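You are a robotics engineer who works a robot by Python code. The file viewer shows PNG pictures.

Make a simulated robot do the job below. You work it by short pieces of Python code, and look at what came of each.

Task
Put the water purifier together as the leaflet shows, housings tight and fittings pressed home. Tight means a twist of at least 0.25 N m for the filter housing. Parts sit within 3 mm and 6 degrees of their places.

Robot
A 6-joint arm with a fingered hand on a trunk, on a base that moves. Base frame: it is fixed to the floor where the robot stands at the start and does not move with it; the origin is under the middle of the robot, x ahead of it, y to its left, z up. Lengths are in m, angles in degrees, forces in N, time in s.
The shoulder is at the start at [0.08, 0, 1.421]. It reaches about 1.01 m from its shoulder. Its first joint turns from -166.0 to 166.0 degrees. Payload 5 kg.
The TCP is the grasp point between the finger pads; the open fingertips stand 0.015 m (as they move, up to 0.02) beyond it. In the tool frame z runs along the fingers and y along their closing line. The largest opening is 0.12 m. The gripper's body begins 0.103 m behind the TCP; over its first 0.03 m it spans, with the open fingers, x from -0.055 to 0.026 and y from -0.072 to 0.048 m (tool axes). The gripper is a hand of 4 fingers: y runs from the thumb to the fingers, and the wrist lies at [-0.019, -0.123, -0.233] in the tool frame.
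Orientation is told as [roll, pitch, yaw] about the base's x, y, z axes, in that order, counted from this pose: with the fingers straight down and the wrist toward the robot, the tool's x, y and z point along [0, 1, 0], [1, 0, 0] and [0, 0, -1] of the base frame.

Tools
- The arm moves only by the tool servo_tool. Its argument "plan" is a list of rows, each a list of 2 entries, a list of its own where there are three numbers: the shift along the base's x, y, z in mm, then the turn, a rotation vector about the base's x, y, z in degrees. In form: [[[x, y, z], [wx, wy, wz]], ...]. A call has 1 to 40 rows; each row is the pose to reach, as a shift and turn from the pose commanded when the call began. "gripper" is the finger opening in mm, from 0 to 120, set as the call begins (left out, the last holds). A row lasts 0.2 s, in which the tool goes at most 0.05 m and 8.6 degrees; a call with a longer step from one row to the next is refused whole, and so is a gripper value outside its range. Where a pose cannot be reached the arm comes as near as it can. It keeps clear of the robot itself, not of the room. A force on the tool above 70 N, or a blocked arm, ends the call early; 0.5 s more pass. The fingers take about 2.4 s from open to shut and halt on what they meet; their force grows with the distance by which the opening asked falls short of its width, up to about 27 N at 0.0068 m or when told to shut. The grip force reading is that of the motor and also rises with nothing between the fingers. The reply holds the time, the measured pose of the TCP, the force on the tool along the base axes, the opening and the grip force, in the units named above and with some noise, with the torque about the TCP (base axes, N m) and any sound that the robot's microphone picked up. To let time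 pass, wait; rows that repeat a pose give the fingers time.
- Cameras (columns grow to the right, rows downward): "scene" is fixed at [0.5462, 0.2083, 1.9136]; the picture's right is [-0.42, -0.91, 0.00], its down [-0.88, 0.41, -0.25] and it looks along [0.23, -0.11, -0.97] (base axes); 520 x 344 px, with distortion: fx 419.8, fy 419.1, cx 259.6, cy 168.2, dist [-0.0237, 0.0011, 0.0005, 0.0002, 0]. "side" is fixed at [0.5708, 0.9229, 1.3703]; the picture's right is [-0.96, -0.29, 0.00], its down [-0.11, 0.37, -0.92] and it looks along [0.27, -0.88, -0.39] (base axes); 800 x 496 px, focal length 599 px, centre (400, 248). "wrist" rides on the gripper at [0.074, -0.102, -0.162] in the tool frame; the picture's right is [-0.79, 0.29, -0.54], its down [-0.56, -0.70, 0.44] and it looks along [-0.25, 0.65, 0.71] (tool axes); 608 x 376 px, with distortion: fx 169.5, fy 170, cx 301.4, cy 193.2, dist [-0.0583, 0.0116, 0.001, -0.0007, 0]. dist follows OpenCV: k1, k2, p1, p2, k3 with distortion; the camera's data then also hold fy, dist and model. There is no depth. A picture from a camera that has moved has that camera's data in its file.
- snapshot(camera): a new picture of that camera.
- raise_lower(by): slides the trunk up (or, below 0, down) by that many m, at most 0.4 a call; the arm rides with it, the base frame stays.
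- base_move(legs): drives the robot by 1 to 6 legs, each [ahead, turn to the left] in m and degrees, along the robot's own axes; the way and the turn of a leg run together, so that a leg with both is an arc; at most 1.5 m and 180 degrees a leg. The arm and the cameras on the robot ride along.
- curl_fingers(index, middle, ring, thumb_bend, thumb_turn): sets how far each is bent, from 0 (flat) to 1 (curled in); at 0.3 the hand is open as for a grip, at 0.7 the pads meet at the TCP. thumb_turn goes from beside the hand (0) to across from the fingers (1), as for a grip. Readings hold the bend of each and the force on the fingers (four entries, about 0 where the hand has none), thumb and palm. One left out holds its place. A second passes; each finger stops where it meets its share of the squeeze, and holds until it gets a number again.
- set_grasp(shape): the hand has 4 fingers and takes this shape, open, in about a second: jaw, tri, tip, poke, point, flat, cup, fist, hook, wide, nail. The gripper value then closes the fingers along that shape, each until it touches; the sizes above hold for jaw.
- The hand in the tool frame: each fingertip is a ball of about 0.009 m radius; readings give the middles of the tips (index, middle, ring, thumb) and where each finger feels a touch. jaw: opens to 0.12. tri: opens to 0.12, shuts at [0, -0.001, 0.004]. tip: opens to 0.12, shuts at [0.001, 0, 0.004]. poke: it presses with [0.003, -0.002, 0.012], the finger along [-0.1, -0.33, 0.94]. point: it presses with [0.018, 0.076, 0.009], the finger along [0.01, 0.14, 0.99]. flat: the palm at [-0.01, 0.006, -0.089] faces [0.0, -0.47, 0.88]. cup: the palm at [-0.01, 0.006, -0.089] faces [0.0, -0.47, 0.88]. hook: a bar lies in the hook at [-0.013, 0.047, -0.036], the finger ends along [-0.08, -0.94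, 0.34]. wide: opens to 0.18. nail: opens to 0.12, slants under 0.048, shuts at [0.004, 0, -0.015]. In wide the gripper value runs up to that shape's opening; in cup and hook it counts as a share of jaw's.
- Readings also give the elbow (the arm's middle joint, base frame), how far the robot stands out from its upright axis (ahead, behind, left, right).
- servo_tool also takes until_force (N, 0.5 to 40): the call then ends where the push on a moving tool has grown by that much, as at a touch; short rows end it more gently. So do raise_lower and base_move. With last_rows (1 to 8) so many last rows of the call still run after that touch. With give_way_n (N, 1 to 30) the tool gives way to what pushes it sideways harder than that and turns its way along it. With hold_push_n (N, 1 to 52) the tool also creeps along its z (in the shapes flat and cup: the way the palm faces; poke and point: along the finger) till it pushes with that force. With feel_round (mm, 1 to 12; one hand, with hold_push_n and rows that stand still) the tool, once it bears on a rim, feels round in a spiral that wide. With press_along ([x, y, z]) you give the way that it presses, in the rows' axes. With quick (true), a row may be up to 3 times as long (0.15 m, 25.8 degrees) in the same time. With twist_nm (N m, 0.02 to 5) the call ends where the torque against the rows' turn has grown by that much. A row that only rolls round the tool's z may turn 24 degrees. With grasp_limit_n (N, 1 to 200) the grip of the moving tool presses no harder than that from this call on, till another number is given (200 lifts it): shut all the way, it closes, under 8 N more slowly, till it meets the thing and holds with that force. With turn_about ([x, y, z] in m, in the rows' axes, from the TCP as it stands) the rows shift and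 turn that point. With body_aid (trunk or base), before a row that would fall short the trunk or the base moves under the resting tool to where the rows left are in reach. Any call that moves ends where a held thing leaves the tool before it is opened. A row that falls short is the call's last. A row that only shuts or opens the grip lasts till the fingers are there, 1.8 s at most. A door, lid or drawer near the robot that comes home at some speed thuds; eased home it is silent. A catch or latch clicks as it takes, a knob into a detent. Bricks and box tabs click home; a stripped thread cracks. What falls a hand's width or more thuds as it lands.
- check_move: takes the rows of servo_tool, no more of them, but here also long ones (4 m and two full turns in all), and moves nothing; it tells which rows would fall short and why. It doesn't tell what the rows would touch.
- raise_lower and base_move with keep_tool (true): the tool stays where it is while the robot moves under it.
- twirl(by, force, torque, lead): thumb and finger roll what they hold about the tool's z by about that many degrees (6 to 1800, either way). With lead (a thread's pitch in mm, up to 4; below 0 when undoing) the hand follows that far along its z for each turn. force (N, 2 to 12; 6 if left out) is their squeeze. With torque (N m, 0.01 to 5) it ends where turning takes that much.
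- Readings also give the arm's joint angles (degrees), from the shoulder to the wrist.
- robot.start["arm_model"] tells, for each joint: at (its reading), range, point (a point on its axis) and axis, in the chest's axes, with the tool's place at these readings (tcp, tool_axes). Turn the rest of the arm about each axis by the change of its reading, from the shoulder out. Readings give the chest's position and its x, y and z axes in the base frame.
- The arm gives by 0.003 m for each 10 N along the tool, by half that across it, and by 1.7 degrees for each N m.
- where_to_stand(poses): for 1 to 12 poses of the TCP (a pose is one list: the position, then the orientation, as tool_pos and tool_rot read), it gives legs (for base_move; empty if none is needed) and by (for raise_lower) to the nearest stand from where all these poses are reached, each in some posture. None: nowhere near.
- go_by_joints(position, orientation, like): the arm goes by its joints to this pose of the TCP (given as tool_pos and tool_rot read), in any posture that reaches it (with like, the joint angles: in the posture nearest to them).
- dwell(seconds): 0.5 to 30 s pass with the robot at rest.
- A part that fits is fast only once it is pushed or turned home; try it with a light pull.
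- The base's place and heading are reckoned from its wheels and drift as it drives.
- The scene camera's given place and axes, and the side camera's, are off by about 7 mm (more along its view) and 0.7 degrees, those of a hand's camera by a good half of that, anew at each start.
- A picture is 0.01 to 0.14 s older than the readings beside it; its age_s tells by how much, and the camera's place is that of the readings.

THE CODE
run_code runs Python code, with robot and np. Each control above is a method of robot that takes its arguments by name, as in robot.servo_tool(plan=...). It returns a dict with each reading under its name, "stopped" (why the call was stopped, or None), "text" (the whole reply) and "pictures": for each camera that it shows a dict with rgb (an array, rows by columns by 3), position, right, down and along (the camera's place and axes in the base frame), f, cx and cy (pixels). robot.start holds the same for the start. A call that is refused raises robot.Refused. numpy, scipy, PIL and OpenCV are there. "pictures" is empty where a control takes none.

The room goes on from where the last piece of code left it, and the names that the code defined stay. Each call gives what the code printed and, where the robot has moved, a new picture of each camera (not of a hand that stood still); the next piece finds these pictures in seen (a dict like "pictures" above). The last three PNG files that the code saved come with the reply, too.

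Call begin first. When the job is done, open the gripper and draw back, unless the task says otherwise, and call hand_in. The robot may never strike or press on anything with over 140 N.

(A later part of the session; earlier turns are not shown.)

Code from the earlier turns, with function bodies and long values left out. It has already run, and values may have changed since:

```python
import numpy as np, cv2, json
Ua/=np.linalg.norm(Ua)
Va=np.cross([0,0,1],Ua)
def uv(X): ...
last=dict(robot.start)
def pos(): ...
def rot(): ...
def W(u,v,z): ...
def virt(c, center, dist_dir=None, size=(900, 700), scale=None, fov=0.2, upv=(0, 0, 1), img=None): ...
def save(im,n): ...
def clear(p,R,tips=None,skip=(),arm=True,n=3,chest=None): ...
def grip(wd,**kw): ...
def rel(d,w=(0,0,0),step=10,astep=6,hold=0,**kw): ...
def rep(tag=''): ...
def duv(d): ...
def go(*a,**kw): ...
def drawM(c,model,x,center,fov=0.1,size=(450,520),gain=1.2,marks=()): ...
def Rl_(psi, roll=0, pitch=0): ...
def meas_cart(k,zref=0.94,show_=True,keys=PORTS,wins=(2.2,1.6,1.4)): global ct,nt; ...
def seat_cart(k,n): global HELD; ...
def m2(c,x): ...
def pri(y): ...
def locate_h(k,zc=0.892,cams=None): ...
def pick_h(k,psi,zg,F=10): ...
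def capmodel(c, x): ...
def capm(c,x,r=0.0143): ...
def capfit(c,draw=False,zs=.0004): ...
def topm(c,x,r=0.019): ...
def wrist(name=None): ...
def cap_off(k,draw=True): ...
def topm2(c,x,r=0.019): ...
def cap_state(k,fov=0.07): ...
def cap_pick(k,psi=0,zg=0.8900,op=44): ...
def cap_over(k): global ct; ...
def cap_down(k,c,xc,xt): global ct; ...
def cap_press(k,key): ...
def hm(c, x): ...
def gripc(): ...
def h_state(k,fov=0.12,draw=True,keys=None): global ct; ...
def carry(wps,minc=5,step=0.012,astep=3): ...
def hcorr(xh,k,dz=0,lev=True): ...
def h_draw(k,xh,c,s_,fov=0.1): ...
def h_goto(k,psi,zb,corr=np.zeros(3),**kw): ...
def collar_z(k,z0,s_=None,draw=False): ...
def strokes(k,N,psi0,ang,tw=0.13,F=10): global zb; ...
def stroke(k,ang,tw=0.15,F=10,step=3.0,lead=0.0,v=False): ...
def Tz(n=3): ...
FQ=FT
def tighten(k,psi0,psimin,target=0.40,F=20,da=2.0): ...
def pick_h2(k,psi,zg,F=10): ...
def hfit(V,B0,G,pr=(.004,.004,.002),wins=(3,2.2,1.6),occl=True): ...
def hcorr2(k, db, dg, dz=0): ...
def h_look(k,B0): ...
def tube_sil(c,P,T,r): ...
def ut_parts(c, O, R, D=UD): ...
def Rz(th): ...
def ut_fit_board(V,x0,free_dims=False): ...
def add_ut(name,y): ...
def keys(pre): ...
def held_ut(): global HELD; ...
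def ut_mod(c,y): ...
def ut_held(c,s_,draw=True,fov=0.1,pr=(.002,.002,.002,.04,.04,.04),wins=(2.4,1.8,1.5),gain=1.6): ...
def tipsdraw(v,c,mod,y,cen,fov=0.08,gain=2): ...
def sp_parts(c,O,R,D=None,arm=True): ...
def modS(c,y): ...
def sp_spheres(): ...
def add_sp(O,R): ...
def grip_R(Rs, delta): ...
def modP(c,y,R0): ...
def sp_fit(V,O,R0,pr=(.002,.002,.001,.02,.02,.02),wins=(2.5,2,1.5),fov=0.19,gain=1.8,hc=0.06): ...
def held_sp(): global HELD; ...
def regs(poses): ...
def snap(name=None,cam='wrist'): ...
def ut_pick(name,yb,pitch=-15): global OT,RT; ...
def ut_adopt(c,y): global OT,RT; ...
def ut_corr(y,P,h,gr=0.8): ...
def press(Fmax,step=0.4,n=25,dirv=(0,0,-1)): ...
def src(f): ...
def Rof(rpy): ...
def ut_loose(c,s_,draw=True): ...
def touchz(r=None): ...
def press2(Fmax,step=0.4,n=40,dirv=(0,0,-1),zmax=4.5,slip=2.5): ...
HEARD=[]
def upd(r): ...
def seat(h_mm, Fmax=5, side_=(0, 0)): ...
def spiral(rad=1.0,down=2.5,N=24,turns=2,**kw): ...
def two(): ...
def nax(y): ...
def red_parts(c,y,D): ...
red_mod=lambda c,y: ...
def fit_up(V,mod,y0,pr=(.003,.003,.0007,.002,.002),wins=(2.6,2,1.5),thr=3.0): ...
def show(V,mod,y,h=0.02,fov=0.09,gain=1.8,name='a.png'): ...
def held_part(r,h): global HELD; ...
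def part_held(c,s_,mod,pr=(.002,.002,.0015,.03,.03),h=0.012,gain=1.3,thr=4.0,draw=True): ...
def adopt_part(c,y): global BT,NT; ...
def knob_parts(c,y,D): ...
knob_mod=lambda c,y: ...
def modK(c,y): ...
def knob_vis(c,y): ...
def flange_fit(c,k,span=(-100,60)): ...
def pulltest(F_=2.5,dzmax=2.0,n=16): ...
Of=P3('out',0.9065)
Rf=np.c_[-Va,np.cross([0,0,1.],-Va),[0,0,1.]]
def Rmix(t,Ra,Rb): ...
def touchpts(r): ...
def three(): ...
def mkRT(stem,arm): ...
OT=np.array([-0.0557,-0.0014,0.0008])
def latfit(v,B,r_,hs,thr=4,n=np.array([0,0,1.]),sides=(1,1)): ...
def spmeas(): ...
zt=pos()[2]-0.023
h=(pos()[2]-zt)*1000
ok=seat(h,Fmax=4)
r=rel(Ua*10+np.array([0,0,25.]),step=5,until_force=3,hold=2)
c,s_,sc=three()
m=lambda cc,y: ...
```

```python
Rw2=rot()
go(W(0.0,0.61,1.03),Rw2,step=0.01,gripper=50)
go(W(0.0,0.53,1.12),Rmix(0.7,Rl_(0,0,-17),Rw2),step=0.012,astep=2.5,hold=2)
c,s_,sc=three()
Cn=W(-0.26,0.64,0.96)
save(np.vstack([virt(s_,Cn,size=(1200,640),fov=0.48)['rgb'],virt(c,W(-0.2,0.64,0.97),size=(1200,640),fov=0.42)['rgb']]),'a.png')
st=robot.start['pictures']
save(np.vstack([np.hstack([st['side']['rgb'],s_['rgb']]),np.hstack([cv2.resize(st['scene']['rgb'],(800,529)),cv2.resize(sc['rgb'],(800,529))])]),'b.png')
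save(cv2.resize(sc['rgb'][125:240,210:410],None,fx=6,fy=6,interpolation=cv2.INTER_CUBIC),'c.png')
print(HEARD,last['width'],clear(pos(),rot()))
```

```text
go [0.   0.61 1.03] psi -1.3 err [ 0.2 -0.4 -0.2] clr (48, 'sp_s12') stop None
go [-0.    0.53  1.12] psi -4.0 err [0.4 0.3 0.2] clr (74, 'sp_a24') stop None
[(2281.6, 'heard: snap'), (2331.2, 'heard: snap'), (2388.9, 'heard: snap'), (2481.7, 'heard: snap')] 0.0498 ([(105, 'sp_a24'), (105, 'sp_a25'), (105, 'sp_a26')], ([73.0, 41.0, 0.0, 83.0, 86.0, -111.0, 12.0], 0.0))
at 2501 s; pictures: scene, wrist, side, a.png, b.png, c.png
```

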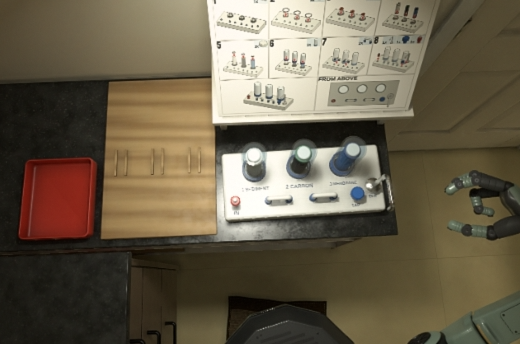

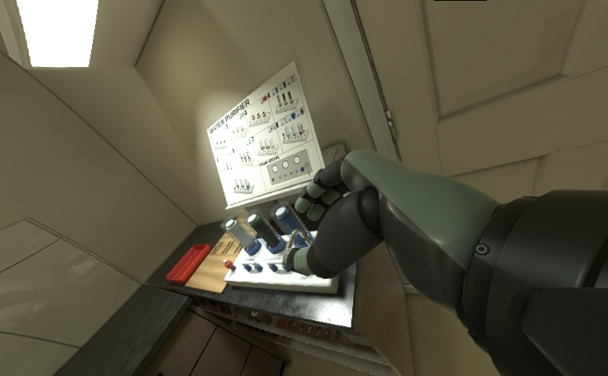

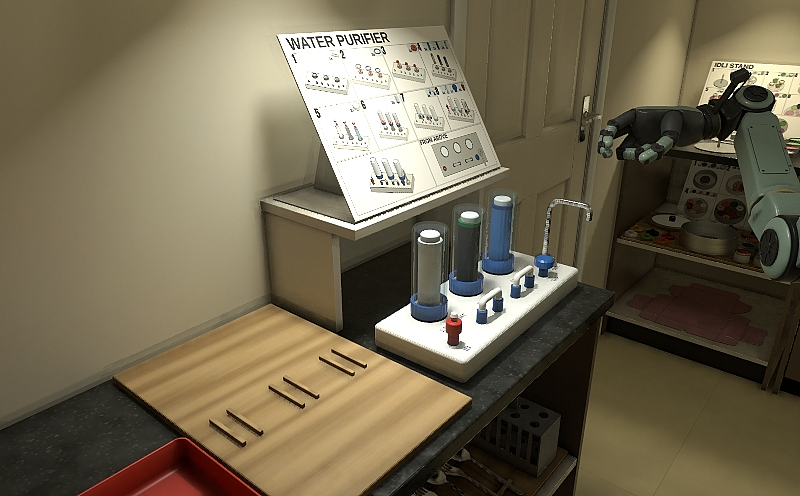

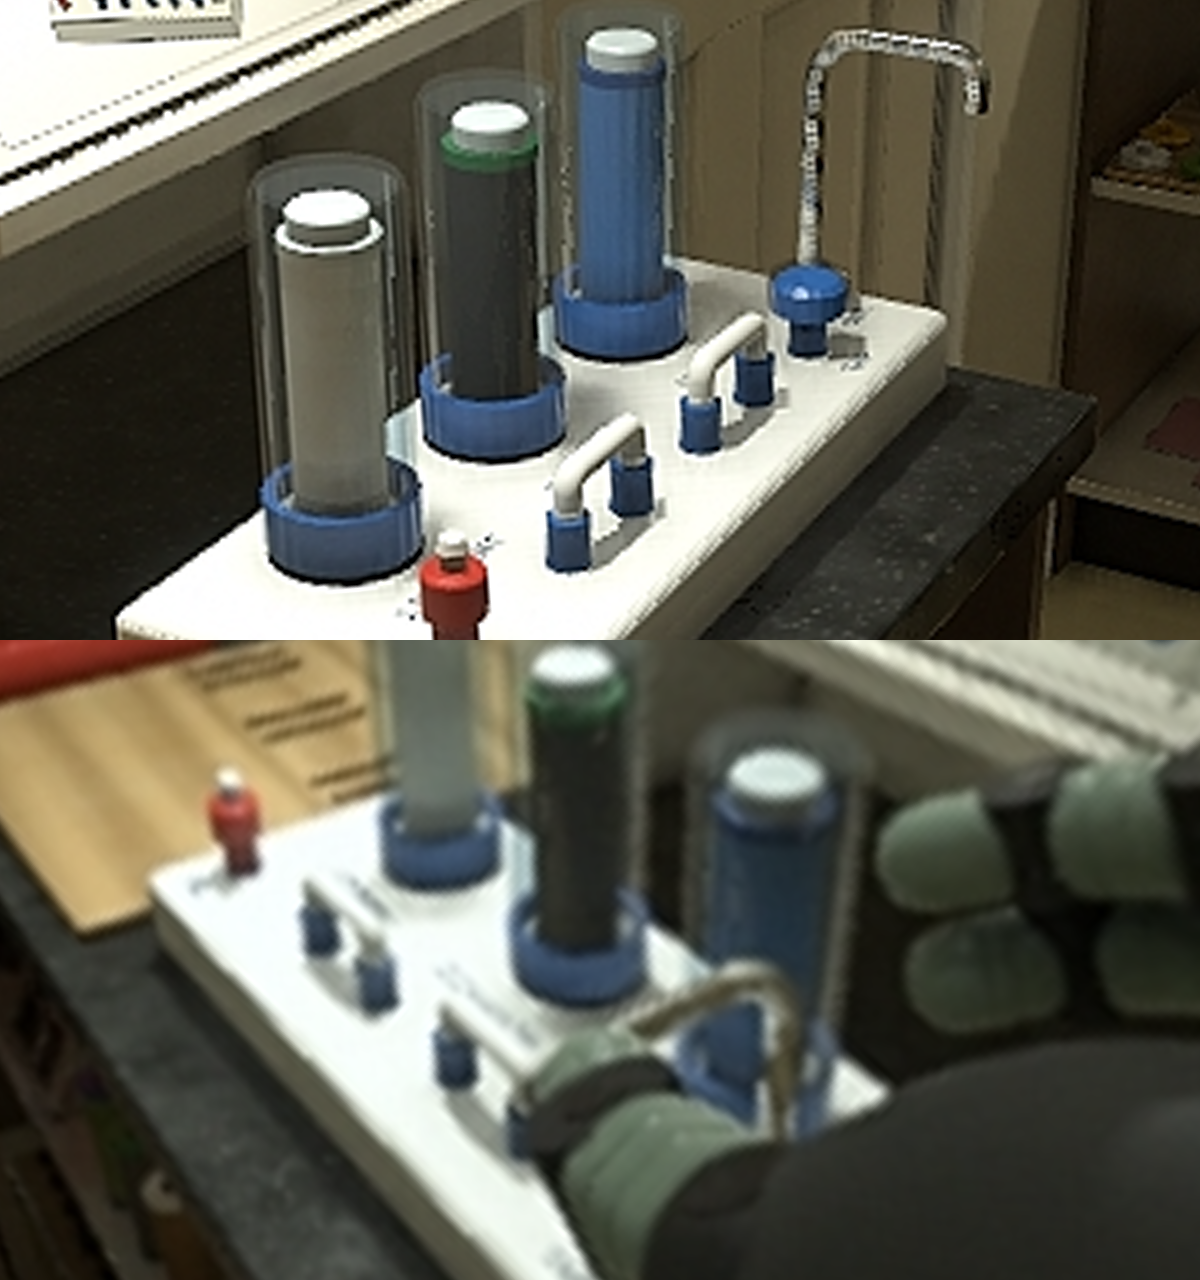

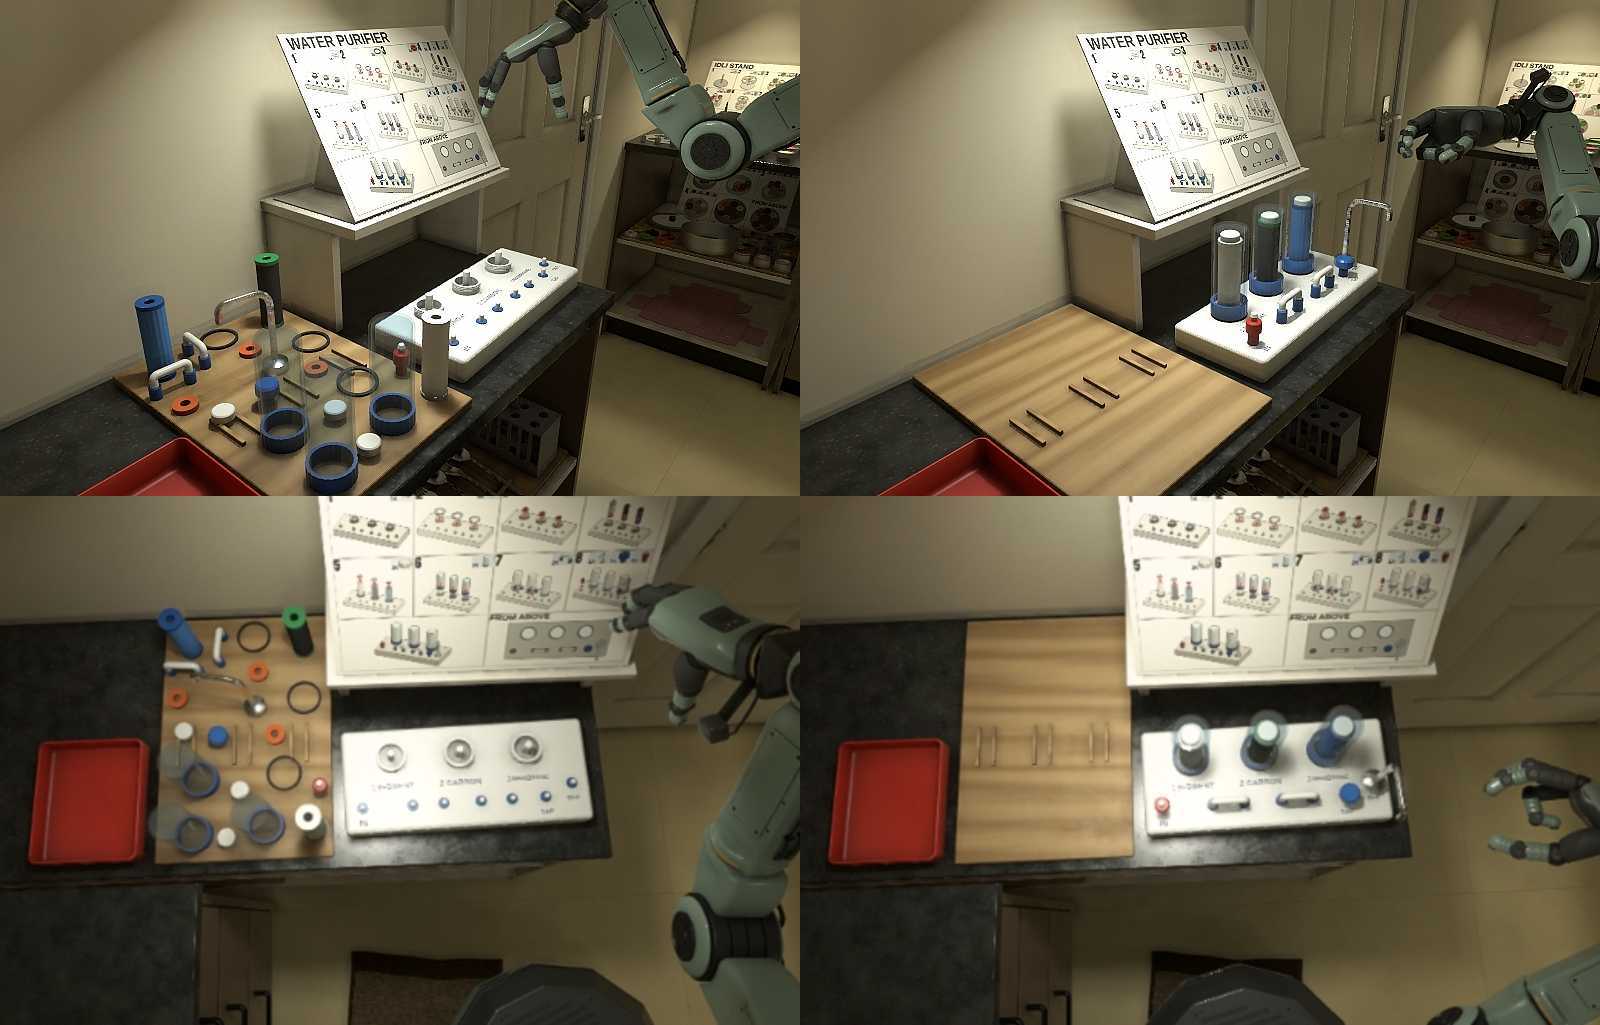

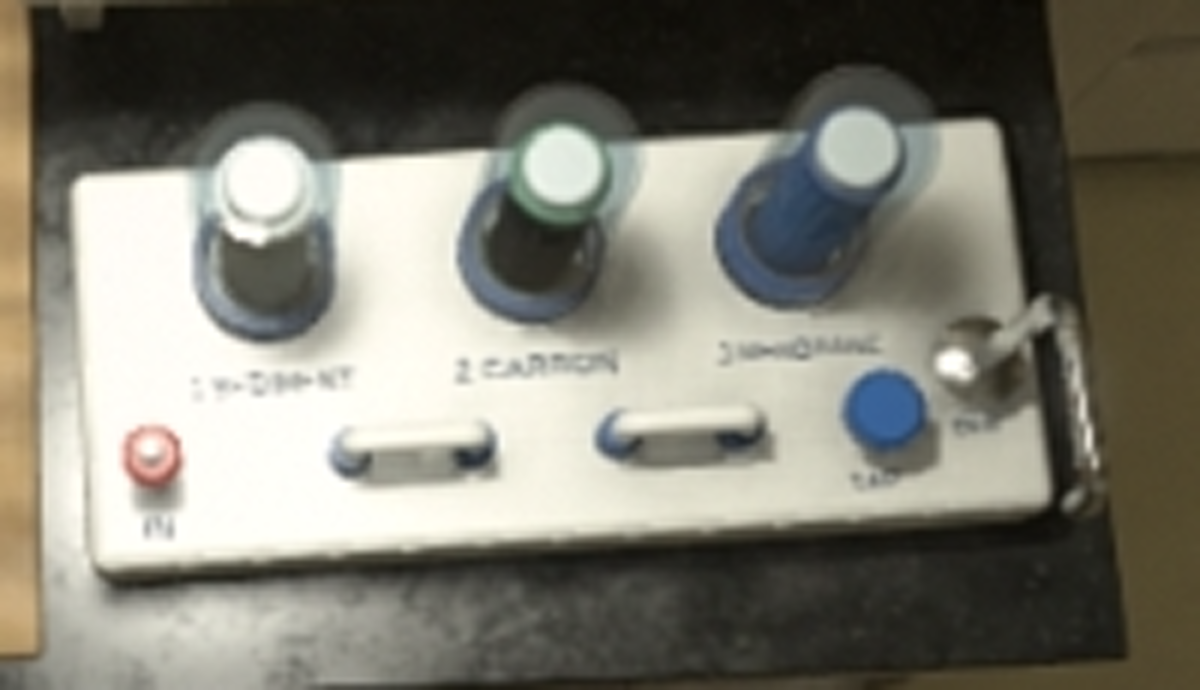

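Request:
hand_in()

```text
Handed in.
```

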